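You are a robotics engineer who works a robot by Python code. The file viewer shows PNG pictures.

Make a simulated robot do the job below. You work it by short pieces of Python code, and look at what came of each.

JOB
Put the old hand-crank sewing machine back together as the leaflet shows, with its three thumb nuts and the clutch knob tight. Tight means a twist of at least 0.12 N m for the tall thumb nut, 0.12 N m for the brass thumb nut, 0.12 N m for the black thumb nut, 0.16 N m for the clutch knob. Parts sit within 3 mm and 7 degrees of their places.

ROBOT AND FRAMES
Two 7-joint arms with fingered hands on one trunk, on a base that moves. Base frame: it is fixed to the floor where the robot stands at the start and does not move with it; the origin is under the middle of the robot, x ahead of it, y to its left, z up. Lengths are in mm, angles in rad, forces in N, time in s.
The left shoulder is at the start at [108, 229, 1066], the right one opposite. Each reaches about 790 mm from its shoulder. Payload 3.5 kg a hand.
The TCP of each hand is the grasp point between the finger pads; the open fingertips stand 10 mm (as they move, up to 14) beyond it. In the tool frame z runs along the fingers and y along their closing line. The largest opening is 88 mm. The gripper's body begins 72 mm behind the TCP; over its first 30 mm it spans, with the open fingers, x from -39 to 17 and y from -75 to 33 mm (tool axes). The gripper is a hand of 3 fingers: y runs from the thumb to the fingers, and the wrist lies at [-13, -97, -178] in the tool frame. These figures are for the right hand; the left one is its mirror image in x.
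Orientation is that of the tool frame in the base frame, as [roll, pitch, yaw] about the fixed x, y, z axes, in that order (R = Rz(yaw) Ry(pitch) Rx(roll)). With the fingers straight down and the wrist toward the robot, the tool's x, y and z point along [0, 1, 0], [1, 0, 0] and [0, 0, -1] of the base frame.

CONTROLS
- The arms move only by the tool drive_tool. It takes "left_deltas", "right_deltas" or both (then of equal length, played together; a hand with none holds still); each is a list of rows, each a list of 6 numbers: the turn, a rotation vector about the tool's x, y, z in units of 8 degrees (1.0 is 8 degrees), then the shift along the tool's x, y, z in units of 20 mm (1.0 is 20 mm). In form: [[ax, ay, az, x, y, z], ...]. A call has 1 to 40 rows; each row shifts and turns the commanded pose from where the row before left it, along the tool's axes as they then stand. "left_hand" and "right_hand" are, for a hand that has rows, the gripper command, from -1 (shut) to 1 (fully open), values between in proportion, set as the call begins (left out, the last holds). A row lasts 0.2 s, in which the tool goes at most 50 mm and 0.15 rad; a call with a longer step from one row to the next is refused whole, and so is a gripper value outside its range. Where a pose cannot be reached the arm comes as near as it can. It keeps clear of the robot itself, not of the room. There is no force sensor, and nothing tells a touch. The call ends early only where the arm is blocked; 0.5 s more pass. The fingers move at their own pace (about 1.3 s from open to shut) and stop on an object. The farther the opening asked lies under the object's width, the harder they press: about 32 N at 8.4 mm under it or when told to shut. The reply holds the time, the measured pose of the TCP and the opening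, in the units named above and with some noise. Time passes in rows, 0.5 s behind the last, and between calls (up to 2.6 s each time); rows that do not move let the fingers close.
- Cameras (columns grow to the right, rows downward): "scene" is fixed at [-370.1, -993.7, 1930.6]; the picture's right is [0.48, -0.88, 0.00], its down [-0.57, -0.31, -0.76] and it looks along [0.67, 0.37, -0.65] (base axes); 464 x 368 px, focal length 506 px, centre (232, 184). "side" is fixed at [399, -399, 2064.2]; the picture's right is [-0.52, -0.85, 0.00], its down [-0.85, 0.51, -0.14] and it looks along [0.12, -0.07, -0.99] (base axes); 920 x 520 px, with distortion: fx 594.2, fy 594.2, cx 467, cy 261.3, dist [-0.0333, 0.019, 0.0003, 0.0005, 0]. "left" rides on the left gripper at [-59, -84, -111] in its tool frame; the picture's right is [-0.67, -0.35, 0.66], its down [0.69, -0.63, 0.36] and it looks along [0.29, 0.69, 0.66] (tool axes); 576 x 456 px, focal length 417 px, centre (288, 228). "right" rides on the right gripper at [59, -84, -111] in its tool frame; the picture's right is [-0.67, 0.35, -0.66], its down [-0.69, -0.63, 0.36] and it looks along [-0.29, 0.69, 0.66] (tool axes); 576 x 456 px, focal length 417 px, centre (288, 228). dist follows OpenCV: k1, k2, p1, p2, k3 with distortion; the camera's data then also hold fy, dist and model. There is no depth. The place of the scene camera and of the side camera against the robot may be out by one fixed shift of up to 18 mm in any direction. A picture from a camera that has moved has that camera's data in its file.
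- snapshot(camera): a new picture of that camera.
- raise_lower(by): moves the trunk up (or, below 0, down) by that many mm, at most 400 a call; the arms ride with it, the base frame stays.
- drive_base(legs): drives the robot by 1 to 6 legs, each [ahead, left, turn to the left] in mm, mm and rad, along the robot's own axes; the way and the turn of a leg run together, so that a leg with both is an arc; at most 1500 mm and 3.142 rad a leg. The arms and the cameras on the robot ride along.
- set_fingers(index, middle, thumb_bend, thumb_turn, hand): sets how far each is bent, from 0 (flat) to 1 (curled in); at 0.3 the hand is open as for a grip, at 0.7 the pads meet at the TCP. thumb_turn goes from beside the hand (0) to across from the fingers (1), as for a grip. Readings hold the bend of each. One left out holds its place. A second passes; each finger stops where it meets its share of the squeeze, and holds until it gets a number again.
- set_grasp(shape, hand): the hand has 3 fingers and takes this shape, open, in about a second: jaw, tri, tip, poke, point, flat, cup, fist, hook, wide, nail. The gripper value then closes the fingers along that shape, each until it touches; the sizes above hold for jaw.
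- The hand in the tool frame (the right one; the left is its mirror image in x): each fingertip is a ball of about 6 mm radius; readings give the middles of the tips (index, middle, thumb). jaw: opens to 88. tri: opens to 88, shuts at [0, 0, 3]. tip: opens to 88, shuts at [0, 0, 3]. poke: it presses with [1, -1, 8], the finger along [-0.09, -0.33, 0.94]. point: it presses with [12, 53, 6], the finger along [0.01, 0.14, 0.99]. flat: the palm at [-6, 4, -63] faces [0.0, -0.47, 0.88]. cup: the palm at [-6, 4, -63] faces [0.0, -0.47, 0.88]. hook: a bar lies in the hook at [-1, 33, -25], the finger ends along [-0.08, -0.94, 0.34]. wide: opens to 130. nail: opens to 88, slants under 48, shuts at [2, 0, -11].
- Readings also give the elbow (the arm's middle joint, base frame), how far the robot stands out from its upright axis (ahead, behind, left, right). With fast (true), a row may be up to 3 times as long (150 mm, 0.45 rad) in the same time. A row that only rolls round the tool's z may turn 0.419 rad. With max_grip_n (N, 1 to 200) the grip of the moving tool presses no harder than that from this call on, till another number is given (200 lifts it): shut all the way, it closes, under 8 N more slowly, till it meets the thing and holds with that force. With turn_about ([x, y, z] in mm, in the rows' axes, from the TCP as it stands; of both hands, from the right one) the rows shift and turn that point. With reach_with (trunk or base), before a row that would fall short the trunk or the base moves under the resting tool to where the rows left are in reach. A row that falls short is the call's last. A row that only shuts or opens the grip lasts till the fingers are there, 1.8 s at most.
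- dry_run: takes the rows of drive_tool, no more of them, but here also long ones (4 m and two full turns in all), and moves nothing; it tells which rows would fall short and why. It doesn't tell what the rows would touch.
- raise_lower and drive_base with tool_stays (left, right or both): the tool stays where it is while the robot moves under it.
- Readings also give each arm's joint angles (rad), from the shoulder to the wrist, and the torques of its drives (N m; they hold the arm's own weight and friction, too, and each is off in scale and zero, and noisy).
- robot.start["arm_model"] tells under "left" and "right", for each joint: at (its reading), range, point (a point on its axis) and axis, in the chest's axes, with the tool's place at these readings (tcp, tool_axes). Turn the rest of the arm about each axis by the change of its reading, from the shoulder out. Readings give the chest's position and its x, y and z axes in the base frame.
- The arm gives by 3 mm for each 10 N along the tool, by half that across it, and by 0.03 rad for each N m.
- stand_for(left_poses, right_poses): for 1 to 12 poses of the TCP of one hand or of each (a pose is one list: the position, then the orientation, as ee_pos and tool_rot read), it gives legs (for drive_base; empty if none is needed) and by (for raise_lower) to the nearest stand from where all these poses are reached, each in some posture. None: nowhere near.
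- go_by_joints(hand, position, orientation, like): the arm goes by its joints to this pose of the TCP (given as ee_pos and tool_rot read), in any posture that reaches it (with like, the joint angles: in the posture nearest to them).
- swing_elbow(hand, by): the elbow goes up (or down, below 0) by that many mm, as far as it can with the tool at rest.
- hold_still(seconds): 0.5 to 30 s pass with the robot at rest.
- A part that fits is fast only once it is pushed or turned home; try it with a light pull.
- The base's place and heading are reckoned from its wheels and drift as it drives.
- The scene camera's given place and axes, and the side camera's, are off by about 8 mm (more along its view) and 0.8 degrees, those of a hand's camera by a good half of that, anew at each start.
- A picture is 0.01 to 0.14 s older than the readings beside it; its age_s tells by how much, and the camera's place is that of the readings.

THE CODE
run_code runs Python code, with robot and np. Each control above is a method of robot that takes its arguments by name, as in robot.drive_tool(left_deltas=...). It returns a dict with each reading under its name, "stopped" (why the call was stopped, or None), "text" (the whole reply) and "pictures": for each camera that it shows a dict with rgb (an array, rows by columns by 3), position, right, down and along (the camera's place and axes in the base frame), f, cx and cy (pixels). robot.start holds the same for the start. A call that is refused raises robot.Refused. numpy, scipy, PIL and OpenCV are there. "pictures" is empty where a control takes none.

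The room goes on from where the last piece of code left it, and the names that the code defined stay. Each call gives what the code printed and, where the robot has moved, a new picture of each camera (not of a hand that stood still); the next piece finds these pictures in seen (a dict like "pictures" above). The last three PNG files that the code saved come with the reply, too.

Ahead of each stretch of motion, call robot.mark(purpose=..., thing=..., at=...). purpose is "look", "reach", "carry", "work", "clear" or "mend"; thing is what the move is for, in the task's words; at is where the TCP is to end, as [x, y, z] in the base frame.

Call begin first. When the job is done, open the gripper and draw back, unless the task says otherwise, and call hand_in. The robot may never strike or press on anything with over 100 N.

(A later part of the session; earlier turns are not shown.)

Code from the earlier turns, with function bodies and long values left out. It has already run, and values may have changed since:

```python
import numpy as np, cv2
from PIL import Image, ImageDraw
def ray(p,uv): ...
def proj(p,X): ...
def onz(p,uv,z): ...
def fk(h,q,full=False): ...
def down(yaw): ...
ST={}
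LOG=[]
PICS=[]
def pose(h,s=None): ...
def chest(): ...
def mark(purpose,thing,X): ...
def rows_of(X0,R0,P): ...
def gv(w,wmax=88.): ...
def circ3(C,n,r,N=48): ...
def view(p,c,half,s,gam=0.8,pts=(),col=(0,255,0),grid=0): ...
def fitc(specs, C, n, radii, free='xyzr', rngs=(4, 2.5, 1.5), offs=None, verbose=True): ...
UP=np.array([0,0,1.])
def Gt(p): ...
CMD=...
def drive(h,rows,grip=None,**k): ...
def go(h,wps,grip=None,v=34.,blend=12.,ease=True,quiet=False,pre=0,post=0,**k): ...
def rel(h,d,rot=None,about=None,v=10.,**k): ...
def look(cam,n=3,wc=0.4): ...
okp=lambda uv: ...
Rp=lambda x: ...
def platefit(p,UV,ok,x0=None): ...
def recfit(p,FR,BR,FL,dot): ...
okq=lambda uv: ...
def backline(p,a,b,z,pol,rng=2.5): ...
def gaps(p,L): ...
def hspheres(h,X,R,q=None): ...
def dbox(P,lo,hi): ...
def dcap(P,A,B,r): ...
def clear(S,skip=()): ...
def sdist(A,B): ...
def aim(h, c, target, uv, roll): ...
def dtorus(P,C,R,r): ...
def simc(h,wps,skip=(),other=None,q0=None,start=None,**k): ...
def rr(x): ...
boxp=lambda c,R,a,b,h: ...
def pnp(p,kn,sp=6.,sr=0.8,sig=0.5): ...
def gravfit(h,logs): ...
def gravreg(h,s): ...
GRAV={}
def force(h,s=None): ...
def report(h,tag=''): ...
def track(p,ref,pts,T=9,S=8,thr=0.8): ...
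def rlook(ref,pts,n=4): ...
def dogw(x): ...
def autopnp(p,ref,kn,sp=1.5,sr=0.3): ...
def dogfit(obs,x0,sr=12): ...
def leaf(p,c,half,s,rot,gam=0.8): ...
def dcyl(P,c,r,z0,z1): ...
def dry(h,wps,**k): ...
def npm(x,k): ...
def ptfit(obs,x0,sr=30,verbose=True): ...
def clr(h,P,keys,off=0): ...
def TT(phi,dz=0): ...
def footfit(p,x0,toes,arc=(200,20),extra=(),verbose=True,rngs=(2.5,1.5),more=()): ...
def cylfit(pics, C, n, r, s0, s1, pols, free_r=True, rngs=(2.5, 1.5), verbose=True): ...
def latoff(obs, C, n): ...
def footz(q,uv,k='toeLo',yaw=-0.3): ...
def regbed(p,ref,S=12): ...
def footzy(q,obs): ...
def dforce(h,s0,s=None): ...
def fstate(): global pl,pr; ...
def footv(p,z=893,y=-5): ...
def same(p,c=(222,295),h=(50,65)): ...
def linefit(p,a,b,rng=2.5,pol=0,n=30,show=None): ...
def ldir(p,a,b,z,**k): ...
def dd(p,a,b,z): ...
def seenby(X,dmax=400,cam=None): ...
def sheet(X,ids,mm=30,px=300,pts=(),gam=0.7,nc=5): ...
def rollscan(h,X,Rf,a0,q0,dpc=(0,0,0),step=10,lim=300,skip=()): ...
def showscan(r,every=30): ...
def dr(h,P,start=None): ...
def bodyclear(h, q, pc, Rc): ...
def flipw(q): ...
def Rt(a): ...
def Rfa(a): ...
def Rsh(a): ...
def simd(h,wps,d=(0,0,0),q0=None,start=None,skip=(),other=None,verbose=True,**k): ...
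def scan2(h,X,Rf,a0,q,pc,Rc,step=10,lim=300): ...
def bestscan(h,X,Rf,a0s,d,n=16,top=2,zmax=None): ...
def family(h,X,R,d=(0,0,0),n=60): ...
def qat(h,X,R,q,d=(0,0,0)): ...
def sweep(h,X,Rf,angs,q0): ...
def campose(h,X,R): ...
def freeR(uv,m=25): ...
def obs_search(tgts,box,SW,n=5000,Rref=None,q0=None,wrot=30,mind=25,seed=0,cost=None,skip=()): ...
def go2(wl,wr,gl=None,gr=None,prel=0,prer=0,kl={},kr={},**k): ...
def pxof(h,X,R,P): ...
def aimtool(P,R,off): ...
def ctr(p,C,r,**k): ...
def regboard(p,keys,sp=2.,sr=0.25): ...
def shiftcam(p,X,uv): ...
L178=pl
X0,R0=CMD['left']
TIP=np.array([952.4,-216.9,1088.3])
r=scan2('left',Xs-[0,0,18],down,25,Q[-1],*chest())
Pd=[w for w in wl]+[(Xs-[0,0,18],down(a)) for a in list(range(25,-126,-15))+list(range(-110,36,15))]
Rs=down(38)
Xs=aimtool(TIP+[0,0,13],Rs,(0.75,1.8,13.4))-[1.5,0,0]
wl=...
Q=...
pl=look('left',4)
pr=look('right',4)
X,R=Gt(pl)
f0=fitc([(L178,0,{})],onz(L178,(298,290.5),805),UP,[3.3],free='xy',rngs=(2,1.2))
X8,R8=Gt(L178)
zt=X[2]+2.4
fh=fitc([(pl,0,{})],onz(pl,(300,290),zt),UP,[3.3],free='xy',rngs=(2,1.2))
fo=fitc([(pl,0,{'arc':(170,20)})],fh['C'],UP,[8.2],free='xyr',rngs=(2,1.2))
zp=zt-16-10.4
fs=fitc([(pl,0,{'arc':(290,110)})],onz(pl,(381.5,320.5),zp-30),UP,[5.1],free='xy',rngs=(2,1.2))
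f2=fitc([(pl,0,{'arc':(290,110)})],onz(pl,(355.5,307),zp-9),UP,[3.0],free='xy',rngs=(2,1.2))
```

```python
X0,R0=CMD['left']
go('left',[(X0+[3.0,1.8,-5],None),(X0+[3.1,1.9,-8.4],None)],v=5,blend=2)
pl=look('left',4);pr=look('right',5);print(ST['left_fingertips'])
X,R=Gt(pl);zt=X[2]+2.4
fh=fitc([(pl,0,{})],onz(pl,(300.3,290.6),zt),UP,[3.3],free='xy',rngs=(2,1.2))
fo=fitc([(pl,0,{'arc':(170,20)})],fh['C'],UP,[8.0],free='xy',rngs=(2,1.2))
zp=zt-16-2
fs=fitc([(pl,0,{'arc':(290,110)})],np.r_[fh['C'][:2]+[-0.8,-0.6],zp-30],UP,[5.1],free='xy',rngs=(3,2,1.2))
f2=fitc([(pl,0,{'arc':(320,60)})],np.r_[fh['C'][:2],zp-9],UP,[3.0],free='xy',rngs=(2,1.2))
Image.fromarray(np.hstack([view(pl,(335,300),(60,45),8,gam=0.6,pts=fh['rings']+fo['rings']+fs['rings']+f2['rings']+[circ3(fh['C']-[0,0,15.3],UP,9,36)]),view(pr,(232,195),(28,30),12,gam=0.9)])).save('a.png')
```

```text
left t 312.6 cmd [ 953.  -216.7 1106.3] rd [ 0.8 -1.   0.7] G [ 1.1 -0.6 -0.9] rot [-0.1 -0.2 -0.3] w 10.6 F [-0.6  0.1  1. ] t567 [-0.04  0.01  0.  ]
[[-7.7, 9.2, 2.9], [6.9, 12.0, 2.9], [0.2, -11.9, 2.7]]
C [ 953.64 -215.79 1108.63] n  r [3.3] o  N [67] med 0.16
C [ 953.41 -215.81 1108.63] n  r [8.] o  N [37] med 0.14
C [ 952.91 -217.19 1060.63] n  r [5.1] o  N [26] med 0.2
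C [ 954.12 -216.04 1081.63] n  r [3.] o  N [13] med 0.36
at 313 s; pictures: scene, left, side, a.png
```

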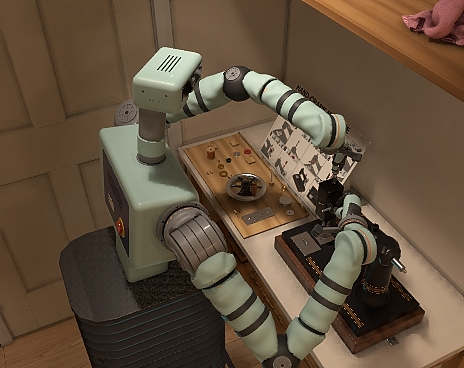

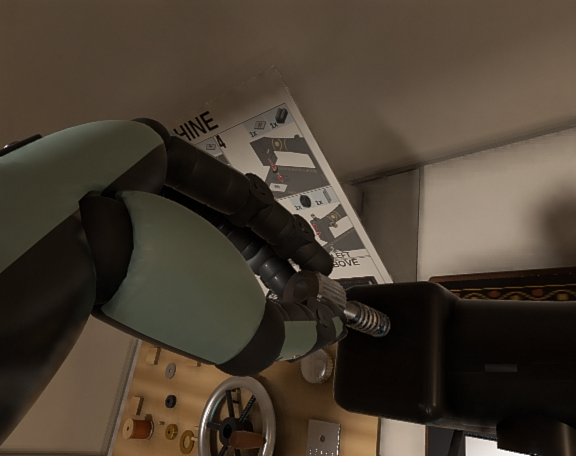

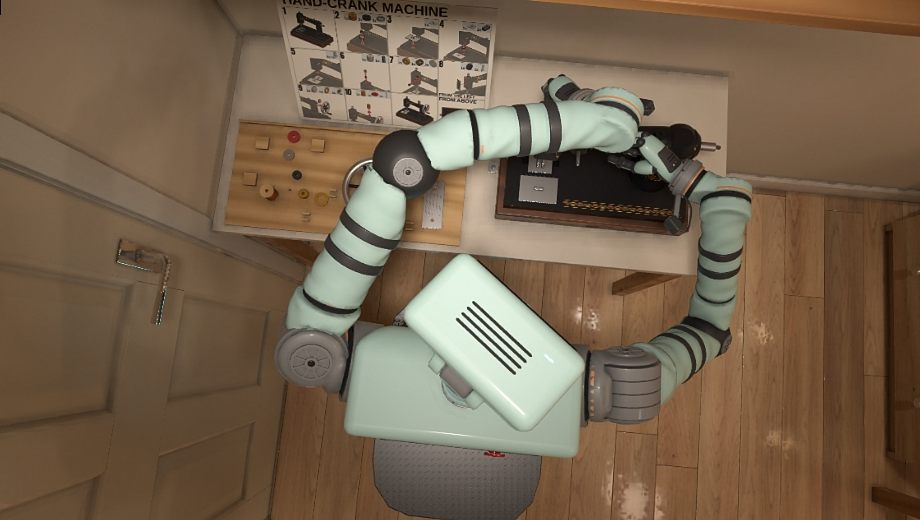

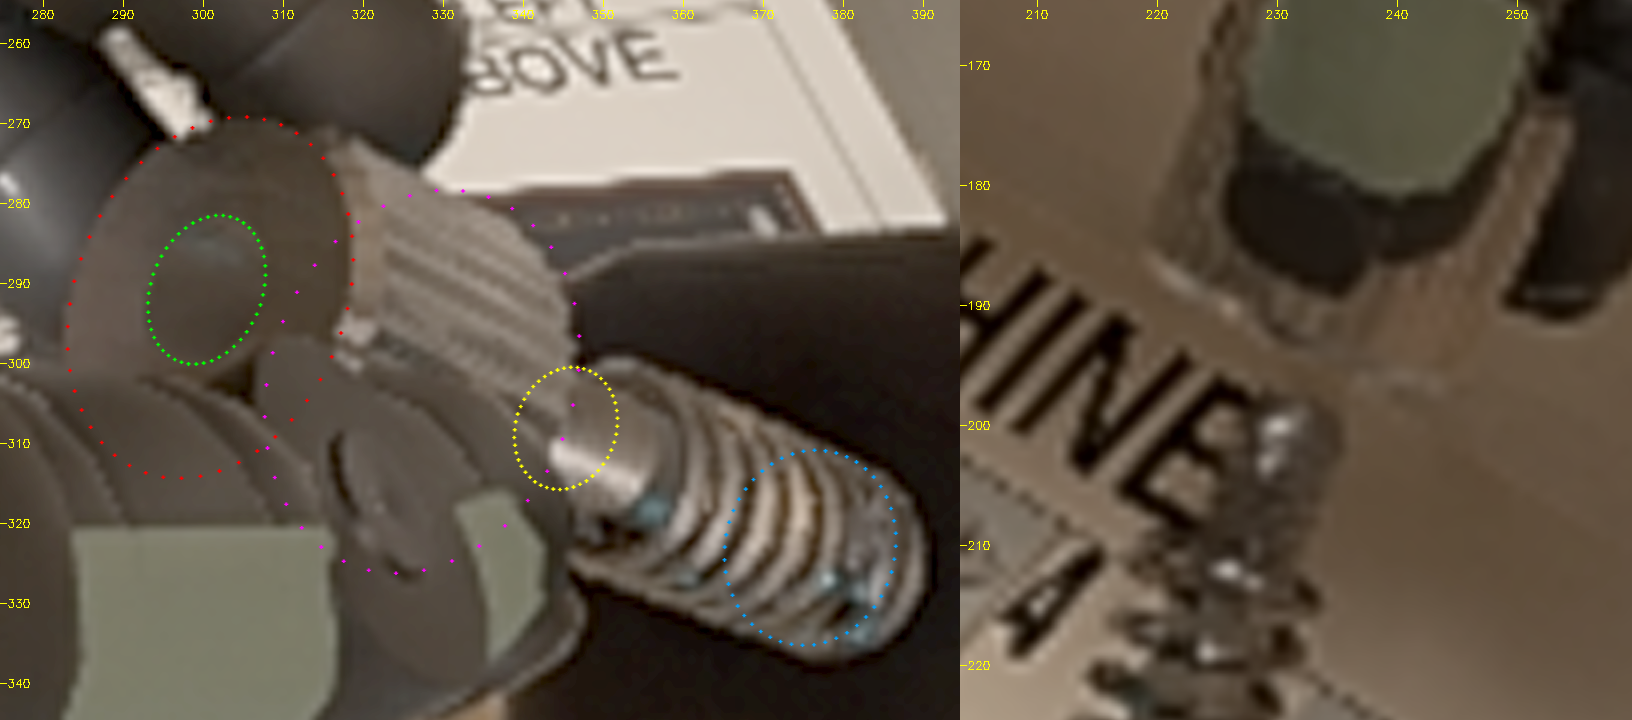

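```python
zp=zt-16-3.6
fs=fitc([(pl,0,{'arc':(290,110),'pol':0})],onz(pl,(380.3,324.7),zp-30),UP,[5.1],free='xy',rngs=(1.5,1.2))
f2=fitc([(pl,0,{'arc':(290,110)})],onz(pl,(350,311),zp-9),UP,[3.0],free='xy',rngs=(1.5,1.2))
Image.fromarray(view(pl,(345,305),(50,35),12,gam=0.6,pts=fh['rings']+fs['rings']+f2['rings']+[circ3(fh['C']-[0,0,15.3],UP,9,36),circ3(fh['C']-[0,0,28.6],UP,3,16)])).save('a.png')
```

```text
C [ 952.57 -217.92 1059.03] n  r [5.1] o  N [33] med 0.09
C [ 953.34 -217.32 1080.03] n  r [3.] o  N [33] med 0.12
at 313 s; pictures: a.png
```

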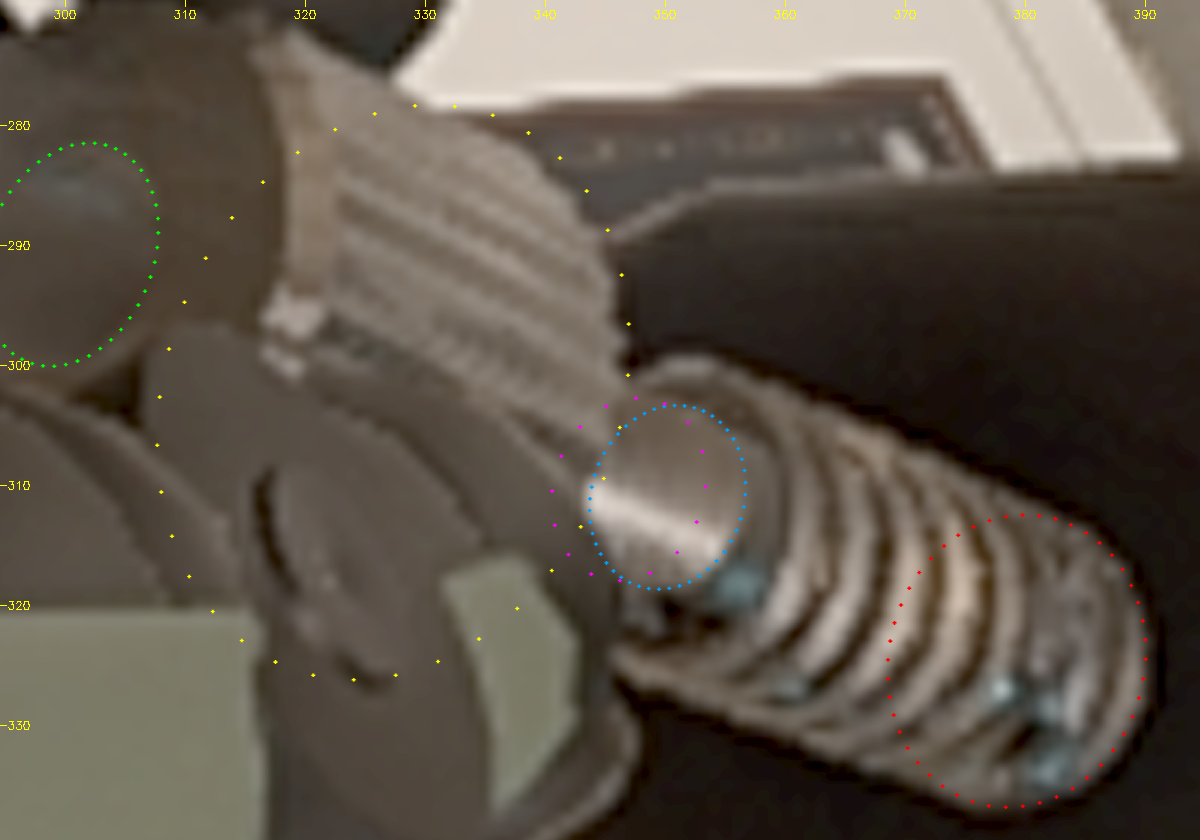

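```python
X0,R0=CMD['left']
go('left',[(X0+[-0.1,-1.0,-2],None),(X0+[-0.1,-1.0,-6.5],None)],v=2.5,blend=1)
def nutview(gl=0.6):
    global pl,pr
    pl=look('left',3);pr=look('right',4);print(pl['id'],pr['id'],ST['left_fingertips'],ST['left_width'])
    Image.fromarray(np.hstack([view(pl,(330,300),(60,45),8,gam=gl),view(pr,(230,205),(30,36),10,gam=0.8)])).save('a.png')
nutview()
```

```text
left t 314.0 cmd [ 952.9 -217.7 1099.8] rd [ 0.9 -1.7  0.8] G [ 1.3 -0.9 -0.7] rot [ 0.2 -0.1  0.1] w 10.6 F [-1.8 -0.8  1.8] t567 [-0.22 -0.07  0.  ]
183 184 [[-7.7, 9.2, 2.9], [6.9, 12.0, 2.9], [0.2, -11.9, 2.7]] 10.6
at 314 s; pictures: scene, left, side, a.png
```

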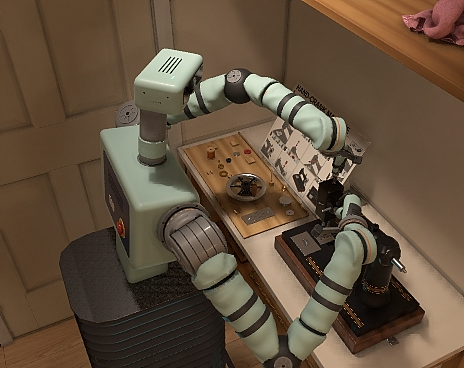

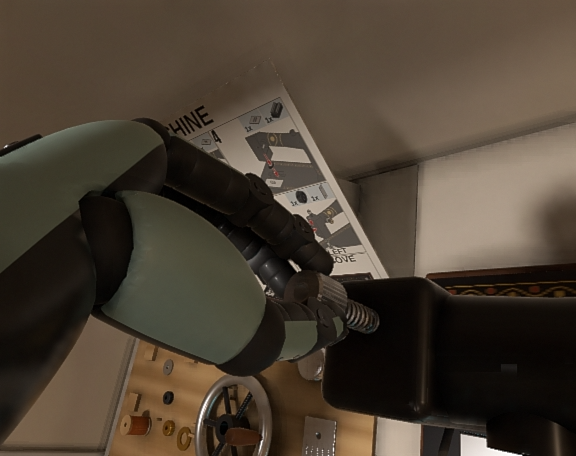

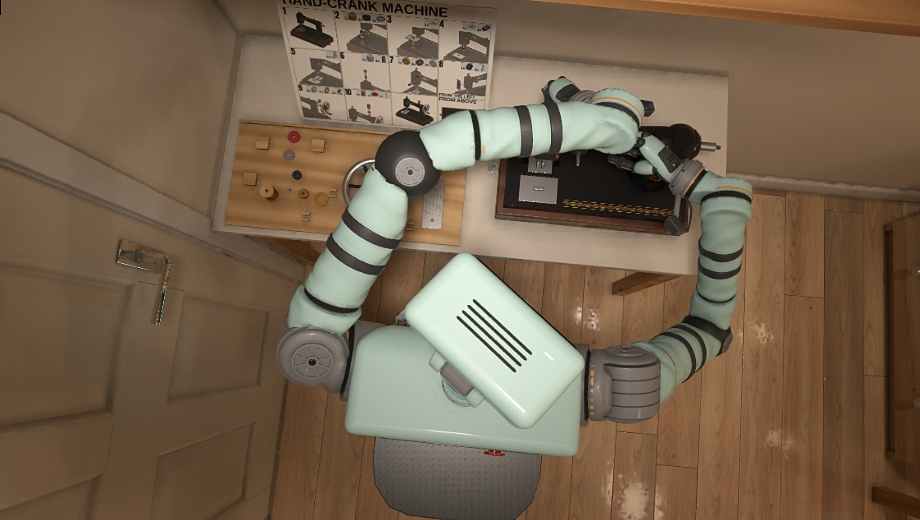

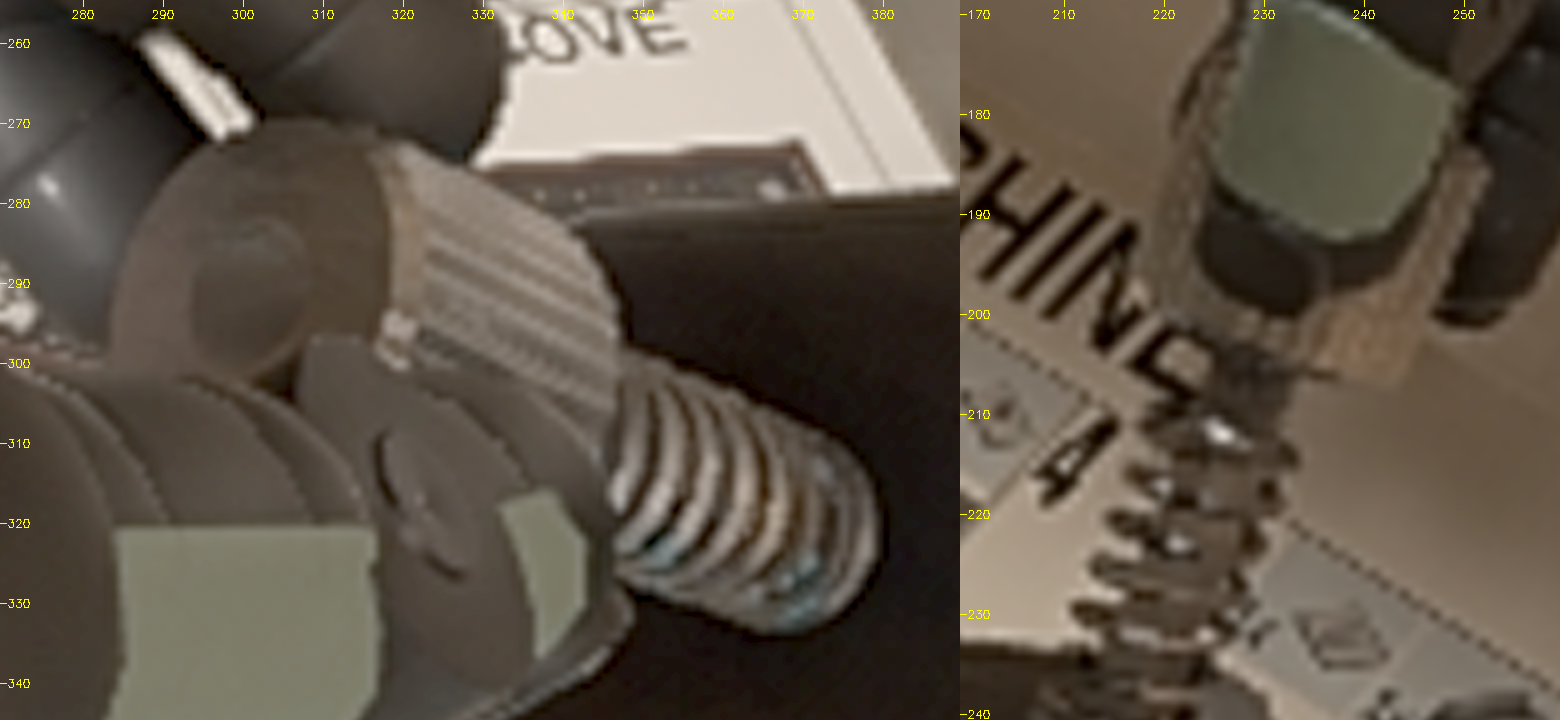

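```python
rel('left',[0.1,0.1,-2.2],v=2)
nutview()
```

```text
left t 314.8 cmd [ 953.  -217.6 1097.6] rd [ 2.6 -1.1  1.7] G [ 1.4 -1.2 -0.1] rot [ 0.1 -0.1  0.1] w 10.6 F [-3.8 -0.   1.4] t567 [-0.64 -0.13 -0.02]
185 186 [[-7.7, 9.2, 2.9], [6.7, 10.7, 3.2], [0.2, -11.9, 2.7]] 10.6
at 315 s; pictures: scene, side, a.png
```

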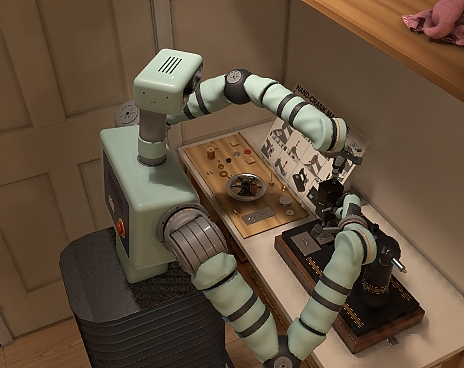

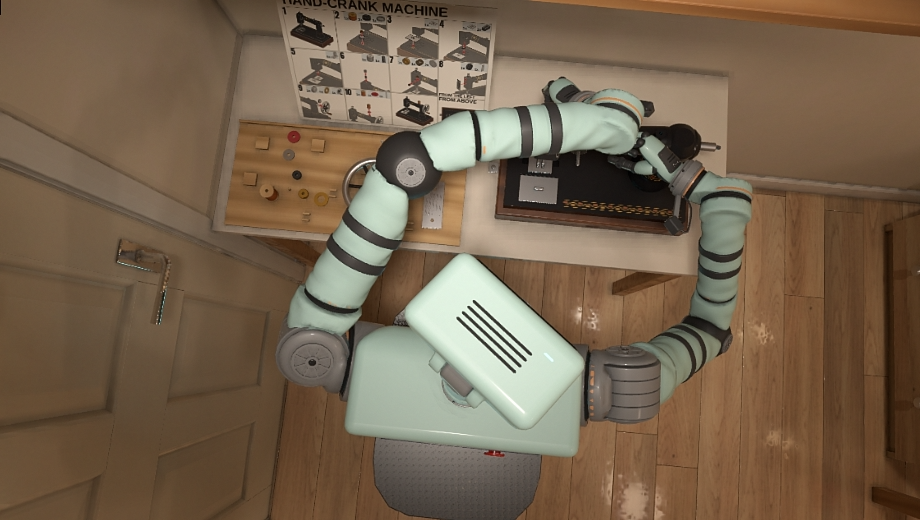

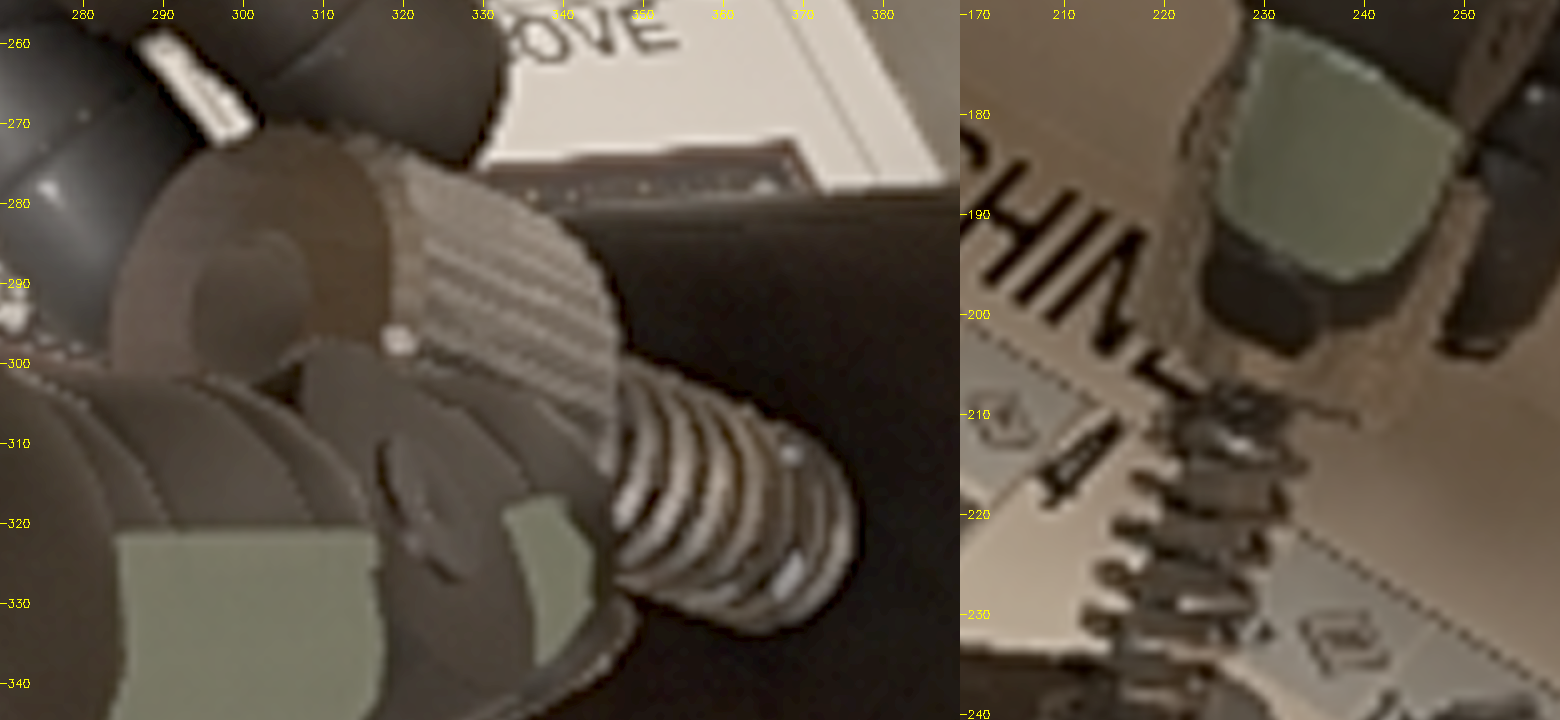

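```python
rel('left',[-0.9,0,-1.8],v=2)
nutview()
```

```text
left t 315.7 cmd [ 952.1 -217.6 1095.8] rd [ 3.4 -1.1  3.2] G [ 2.1 -1.3  1.3] rot [ 0.1 -0.1  0.1] w 10.7 F [0.3 0.3 2.5] t567 [ 0.31  0.19 -0.01]
187 188 [[-7.7, 9.2, 2.9], [6.7, 10.7, 3.2], [0.2, -11.9, 2.7]] 10.7
at 316 s; pictures: scene, side, a.png
```

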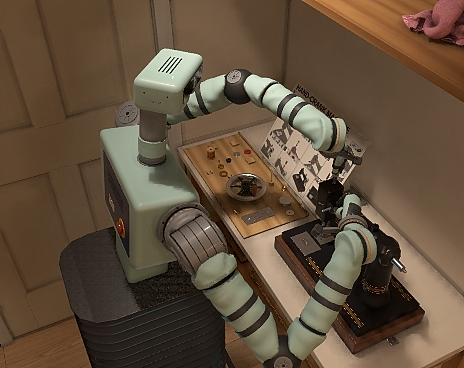

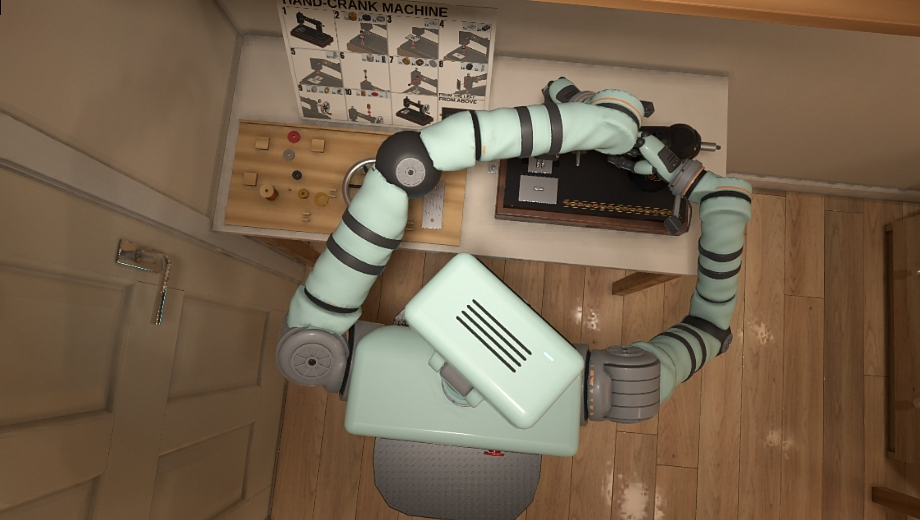

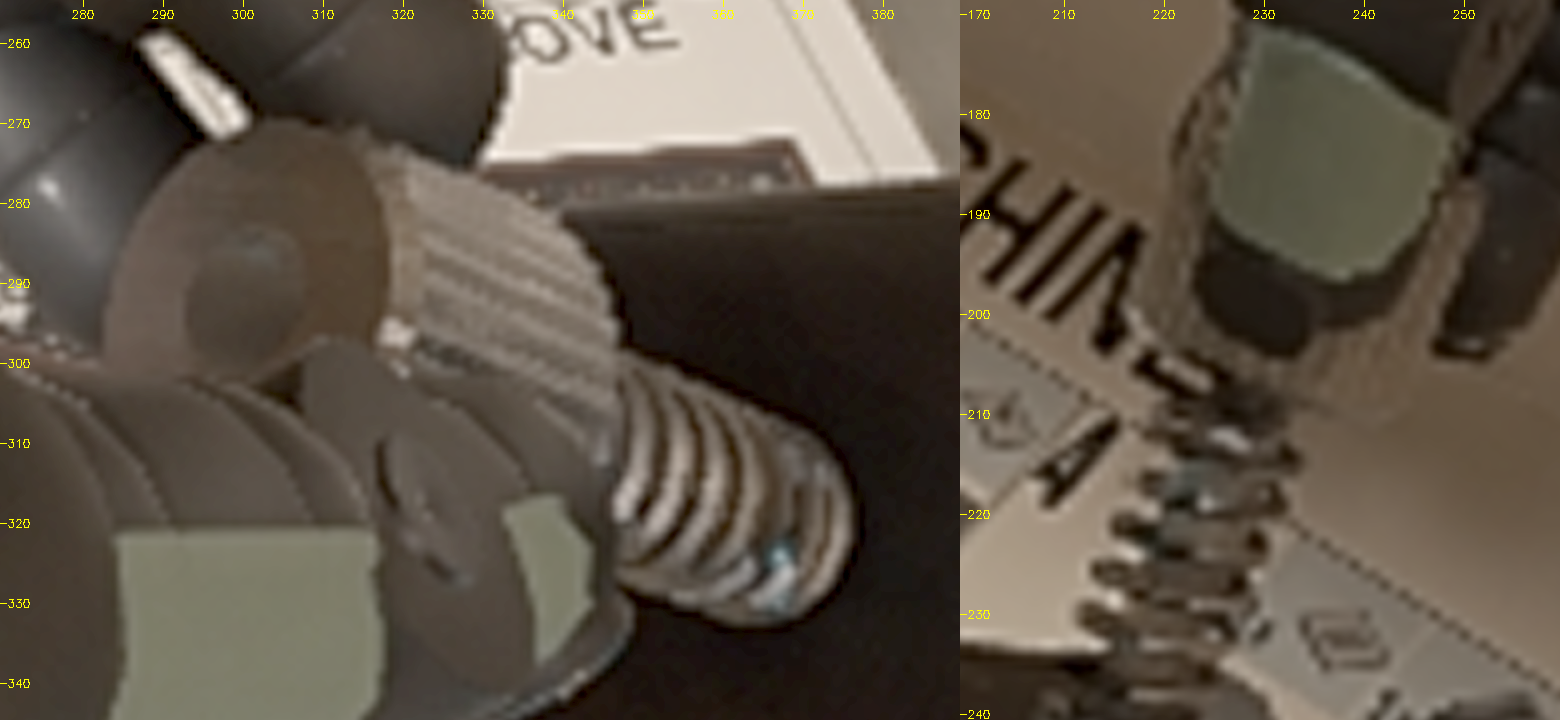

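```python
def runP(h,P,grip=None,quiet=False,**k):
    r=drive(h,rows_of(*CMD[h],P),grip,**k)
    if not quiet: report(h);print('     q',np.array(ST[h+'_joint angles']))
    return r
def angs(a0,a1,step=8.4):
    n=int(np.ceil(abs(a1-a0)/step))+1;w=np.ones(n);w[0]=w[-1]=0.5 if n>2 else 1;return a0+(a1-a0)*np.cumsum(w)/w.sum()
def Atop(a): return np.array([np.interp(a,[-120,-60,38],[951.8,951.9,952.4]),np.interp(a,[-120,-60,38],[-217.5,-217.2,-216.3])])
OFFN=np.array([1.1,0.8,0])
def Ptop(a,z,off=OFFN): R=down(a);return (np.r_[Atop(a),z]-R@off,R)
print(Ptop(38,0)[0])
z0=CMD['left'][0][2];A=angs(38,-118)
mark('work','tall thumb nut',Ptop(-118,z0-0.6)[0])
runP('left',[Ptop(a,z0-0.6*(38-a)/156) for a in A])
nutview()
```

```text
[ 952.45 -217.66    0.  ]
left t 320.3 cmd [ 951.2 -216.3 1095.2] rd [1.  0.  1.5] G [-0.3 -0.6  1. ] rot [-0.1 -0.1  0. ] w 9.4 F [2.1 2.  3.7] t567 [ 0.26  0.04 -0.04]
     q [ 1.72  0.18 -0.69  0.85  2.39 -2.03 -0.31]
189 190 [[-7.7, 9.2, 2.9], [8.0, 10.7, 3.4], [0.4, -13.9, 3.6]] 9.4
at 320 s; pictures: scene, left, side, a.png
```

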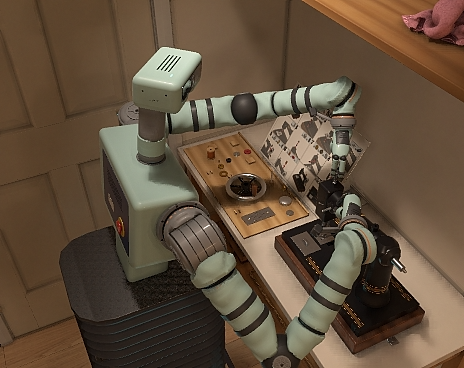

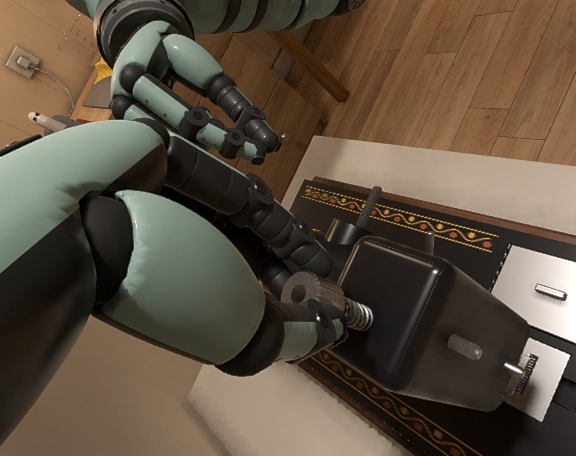

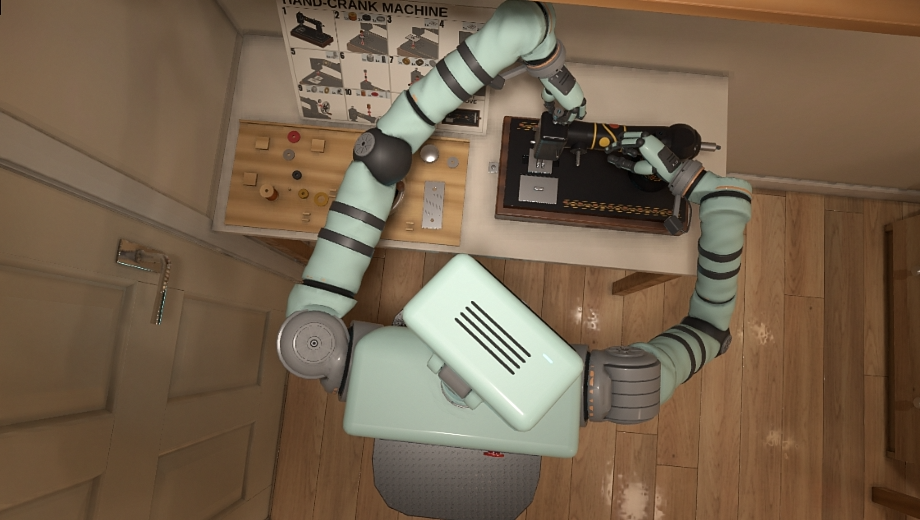

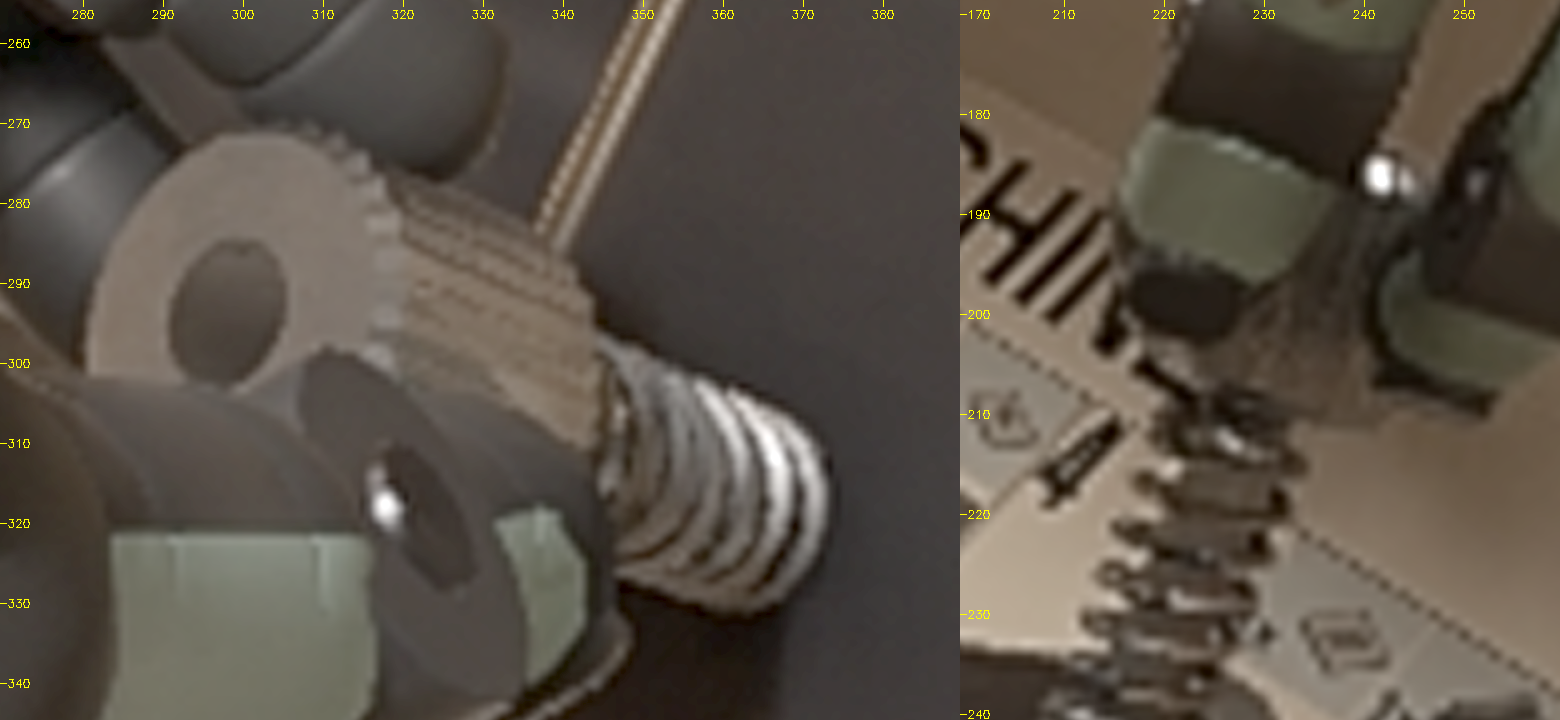

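```python
def twist(h,s=None,s0=None):
    # moment about the wrist->TCP line (insensitive to forces at the TCP), scaled to tool z; + = the part resists a clockwise turn
    s=s or ST;r=np.array(s[h+'_joint torques'])-(gravreg(h,s)@GRAV[h] if s0 is None else np.array(s0[h+'_joint torques']));X,R,P,A=fk(h,np.array(s[h+'_joint angles']),True)
    d=X-P[5];d/=np.linalg.norm(d);c=np.linalg.solve(A[4:].T,d)
    return round(float(c@r[4:]/(d@R[:,2])),3)
print([twist('left',s) for s in LOG[-12:]], 'left' in GRAV,'right' in GRAV)
def cycle(Pf,a0,a1,z0,z1,N,w,h='left',back=13):
    drive(h,[[0]*6],gv(w));t0=ST['clock'];wo=ST[h+'_width']
    runP(h,[Pf(a,z0) for a in angs(a1,a0,back)],quiet=True,fast=True);tb=twist(h);eb=(pose(h)[0]-CMD[h][0]).round(1)
    drive(h,[[0]*6],-1,max_grip_n=N);tc=twist(h);Fc=force(h)[0];wc=ST[h+'_width']
    runP(h,[Pf(a,z0+(z1-z0)*(a0-a)/(a0-a1)) for a in angs(a0,a1)],quiet=True)
    print('t',ST['clock'],'open',wo,'back tw',tb,eb,'| shut w',wc,'tw',tc,Fc,'| end w',ST[h+'_width'],'tw',twist(h),force(h)[0],(pose(h)[0]-CMD[h][0]).round(1),ST[h+'_fingertips'])
def Atop(a): return np.array([np.interp(a,[-120,-60,38],[952.2,951.9,952.4]),np.interp(a,[-120,-60,38],[-216.9,-217.2,-216.3])])
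Rg0=pr
cycle(Ptop,38,-118,1096.6,1096.0,12,25)
nutview()
```

```text
[-0.054, -0.017, -0.042, -0.007, 0.016, 0.024, -0.002, 0.009, 0.041, 0.164, -0.031, 0.094] True False
t 330.0 open 24.4 back tw 0.133 [ 0.7 -1.6  1.5] | shut w 10.2 tw -0.023 [-1.6 -0.7  0.8] | end w 10.6 tw 0.075 [3.1 1.8 2.7] [ 1.9 -1.6  0.6] [[-7.5, 9.6, 3.5], [8.3, 10.7, 3.1], [-0.1, -12.4, 3.6]]
191 192 [[-7.5, 9.6, 3.5], [8.3, 10.7, 3.1], [-0.1, -12.4, 3.6]] 10.6
at 330 s; pictures: scene, side, a.png
```

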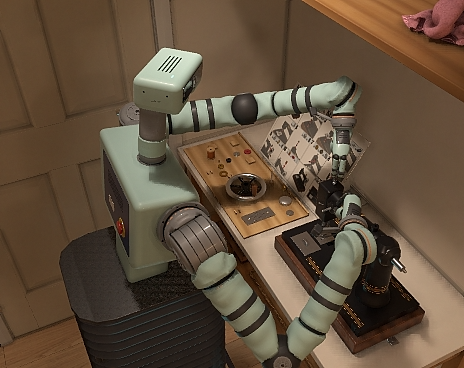

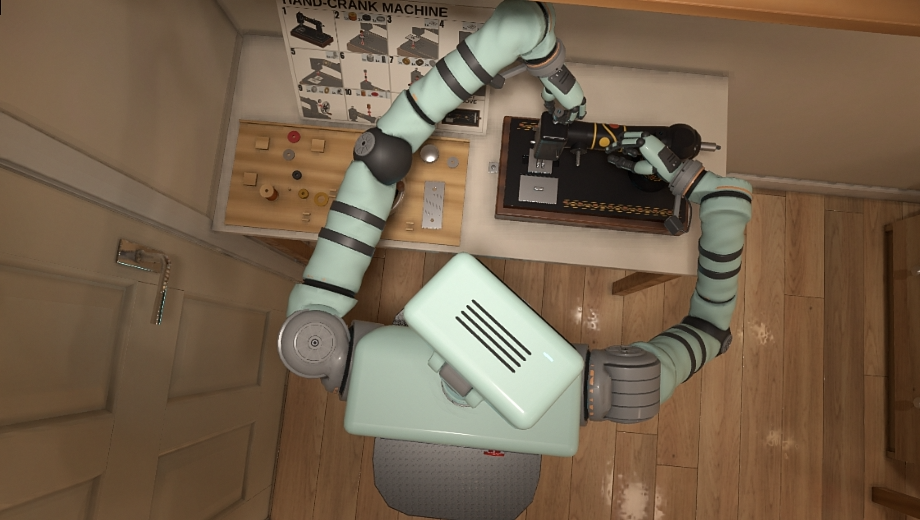

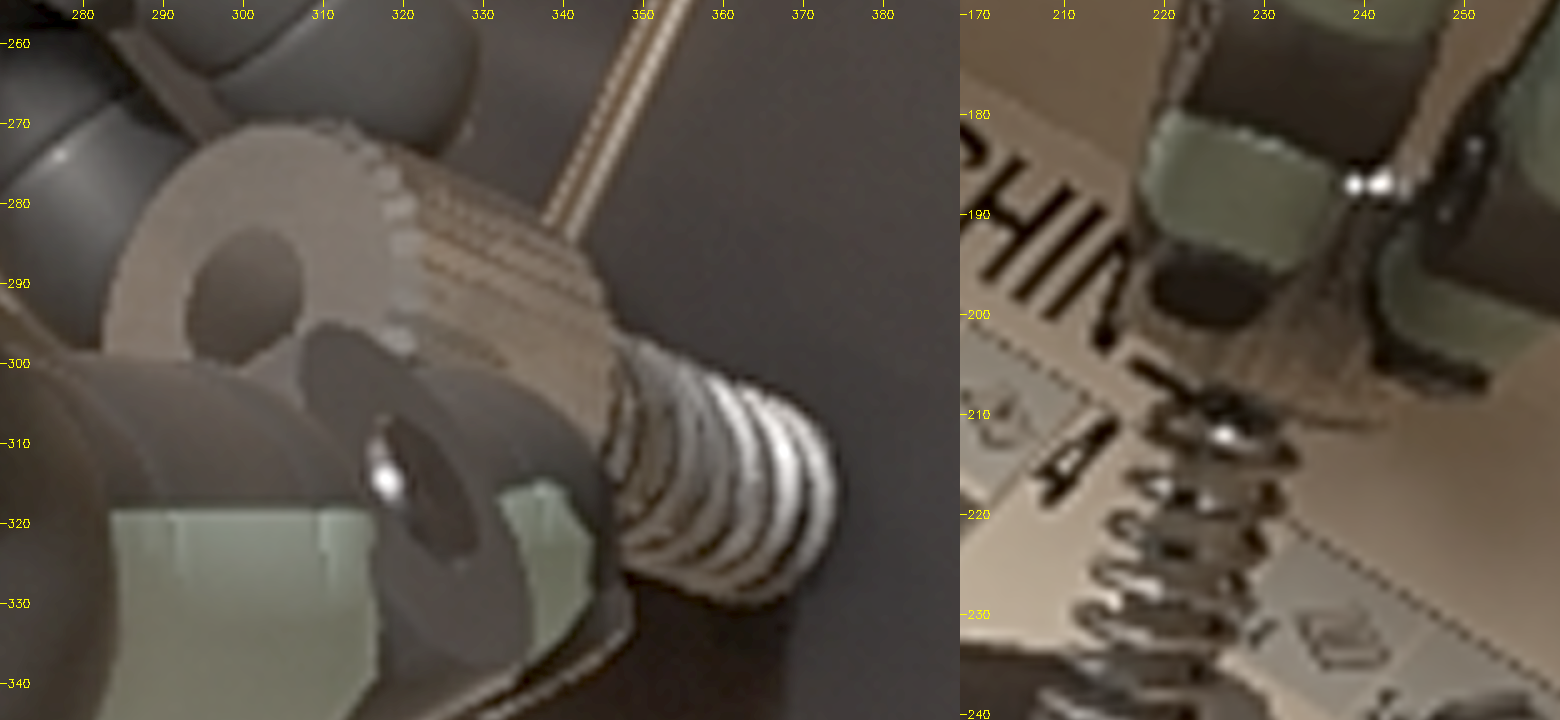

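```python
def nuth(p,uv0=(300,292),uvs=(362.5,317)):
    zt=Gt(p)[0][2]+2.6
    fh=fitc([(p,0,{'arc':(150,60)})],onz(p,uv0,zt),UP,[3.3],free='xy',rngs=(3.5,2,1.2),verbose=False)
    fs=fitc([(p,0,{'arc':(300,80)})],onz(p,uvs,zt-40),UP,[5.1],free='xy',rngs=(3,2,1.2),verbose=False)
    o,d=ray(p,proj(p,fs['C']).ravel());t=((fh['C'][:2]-o[:2])@d[:2])/(d[:2]@d[:2]);P=o+t*d
    return round(zt-P[2],2),proj(p,fh['C']).round(1),proj(p,fs['C']).round(1)
PI={p['id']:p for p in PICS}
print(nuth(PI[189]),nuth(PI[191]))
z=1096.1
for k in range(2):
    cycle(Ptop,38,-118,z,z-0.55,12,25);z-=0.55
    nutview();print(nuth(pl))
```

```text
(np.float64(40.47), array([297.9, 293.5]), array([361.7, 318.4])) (np.float64(38.07), array([300. , 292.3]), array([361.1, 314.9]))
t 340.2 open 24.8 back tw -0.002 [ 1.7 -1.6  1.6] | shut w 11.1 tw 0.065 [-2.6 -1.6  1.1] | end w 9.7 tw 0.017 [2.3 2.3 1.4] [ 1.8 -1.3  2.5] [[-7.0, 10.3, 2.5], [8.5, 12.1, 2.5], [-0.1, -10.8, 2.3]]
193 194 [[-7.0, 10.3, 2.5], [8.5, 12.1, 2.5], [-0.1, -10.8, 2.3]] 9.7
(np.float64(39.09), array([300.8, 291.5]), array([362.5, 316.6]))
t 350.0 open 24.5 back tw 0.037 [ 2.6 -0.7  3.2] | shut w 13.7 tw 0.014 [0.9 0.9 1. ] | end w 11.0 tw -0.005 [-1.8 -0.7  0.3] [ 0.3 -2.3  2.8] [[-7.4, 9.9, 2.8], [8.6, 11.3, 3.0], [0.6, -12.4, 2.0]]
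195 196 [[-7.4, 9.9, 2.8], [8.6, 11.3, 3.0], [0.6, -12.4, 2.0]] 11.0
(np.float64(35.54), array([303.2, 294. ]), array([359.9, 317.2]))
at 350 s; pictures: scene, side, a.png
```

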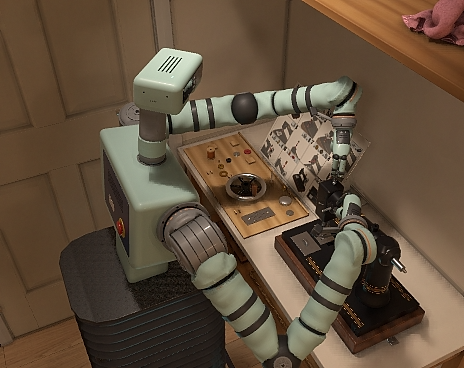

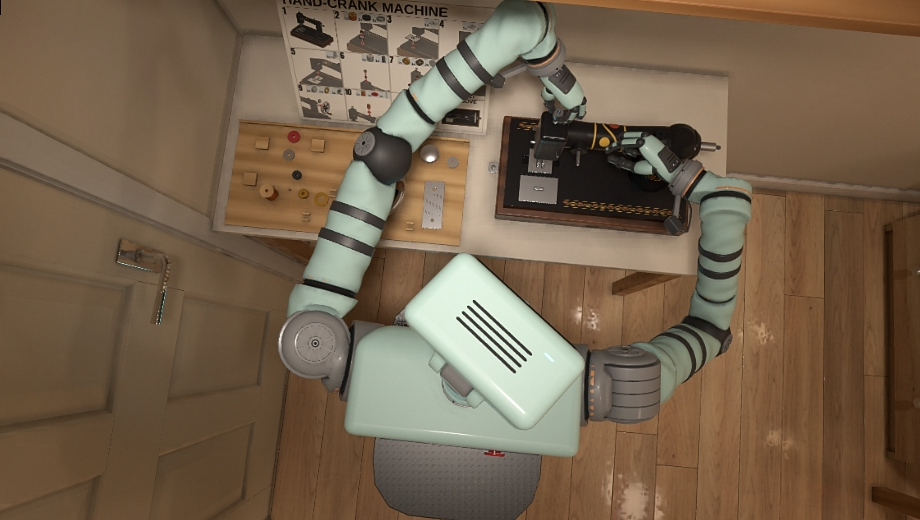

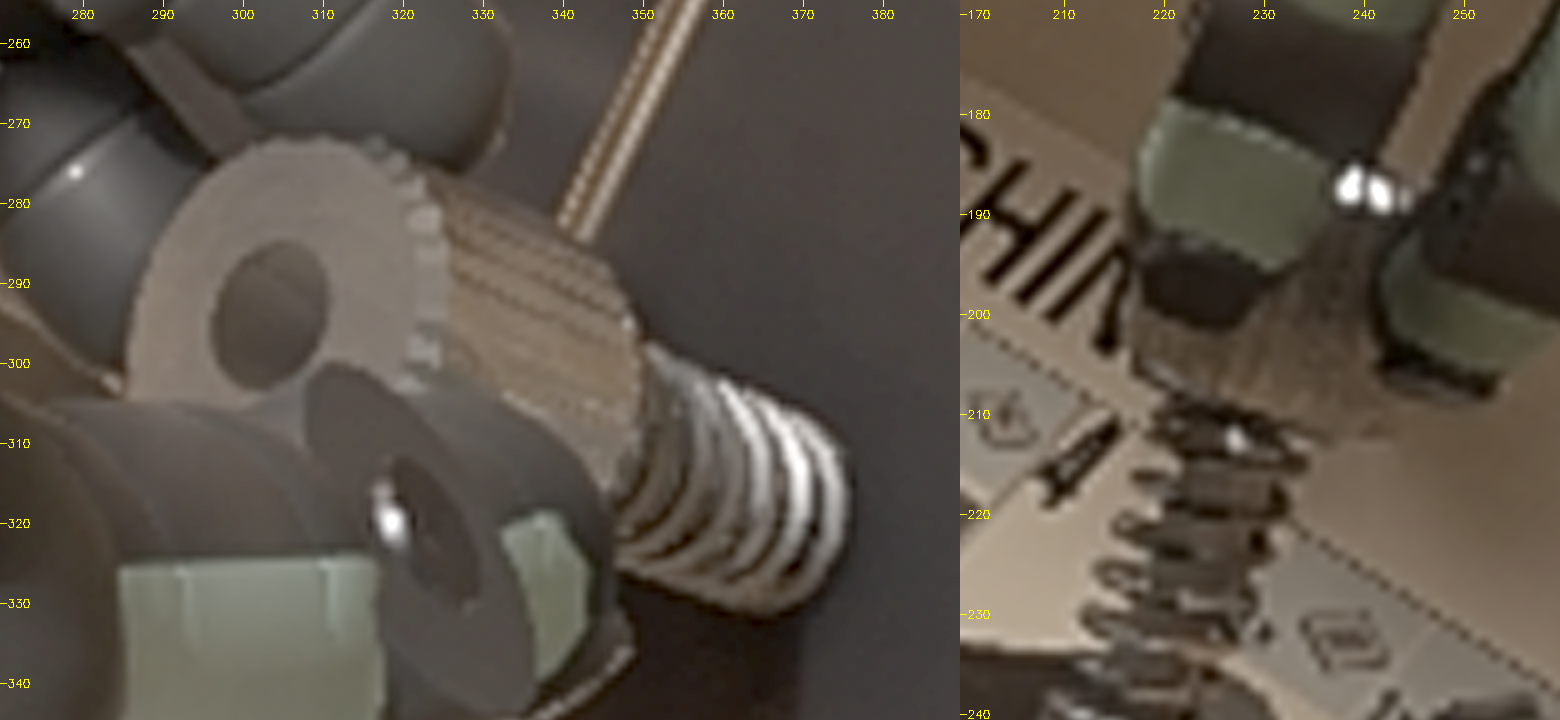

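```python
def nuth(p):
    zt=Gt(p)[0][2]+2.6
    fh=fitc([(p,0,{'arc':(150,60)})],onz(p,(301,292.5),zt),UP,[3.3],free='xy',rngs=(3.5,2,1.2),verbose=False);c=proj(p,fh['C']).ravel()
    d=proj(p,fh['C']-[0,0,40]).ravel()-c;d/=np.linalg.norm(d);n=np.array([-d[1],d[0]]);s=np.arange(66,90,0.1)
    g=p['rgb'].astype(np.float32).mean(2);prof=np.mean([cv2.remap(g,(c[0]+s*d[0]+k*n[0]).astype(np.float32)[None],(c[1]+s*d[1]+k*n[1]).astype(np.float32)[None],cv2.INTER_CUBIC)[0] for k in(-5,-4,-3,-2)],0)
    bg=prof[-30:].mean();i=np.where(prof>bg+14)[0][-1];return round(s[i],1),c.round(1)
PI={p['id']:p for p in PICS}
for i in(189,191,193,195): print(i,nuth(PI[i]))
Image.fromarray(np.hstack([view(PI[i],(230,208),(16,16),12,gam=0.7) for i in(190,192,194,196)])).save('a.png')
```

```text
189 (np.float64(79.1), array([297.9, 293.5]))
191 (np.float64(78.1), array([300. , 292.3]))
193 (np.float64(77.2), array([300.8, 291.5]))
195 (np.float64(76.4), array([303.2, 294. ]))
at 350 s; pictures: a.png
```

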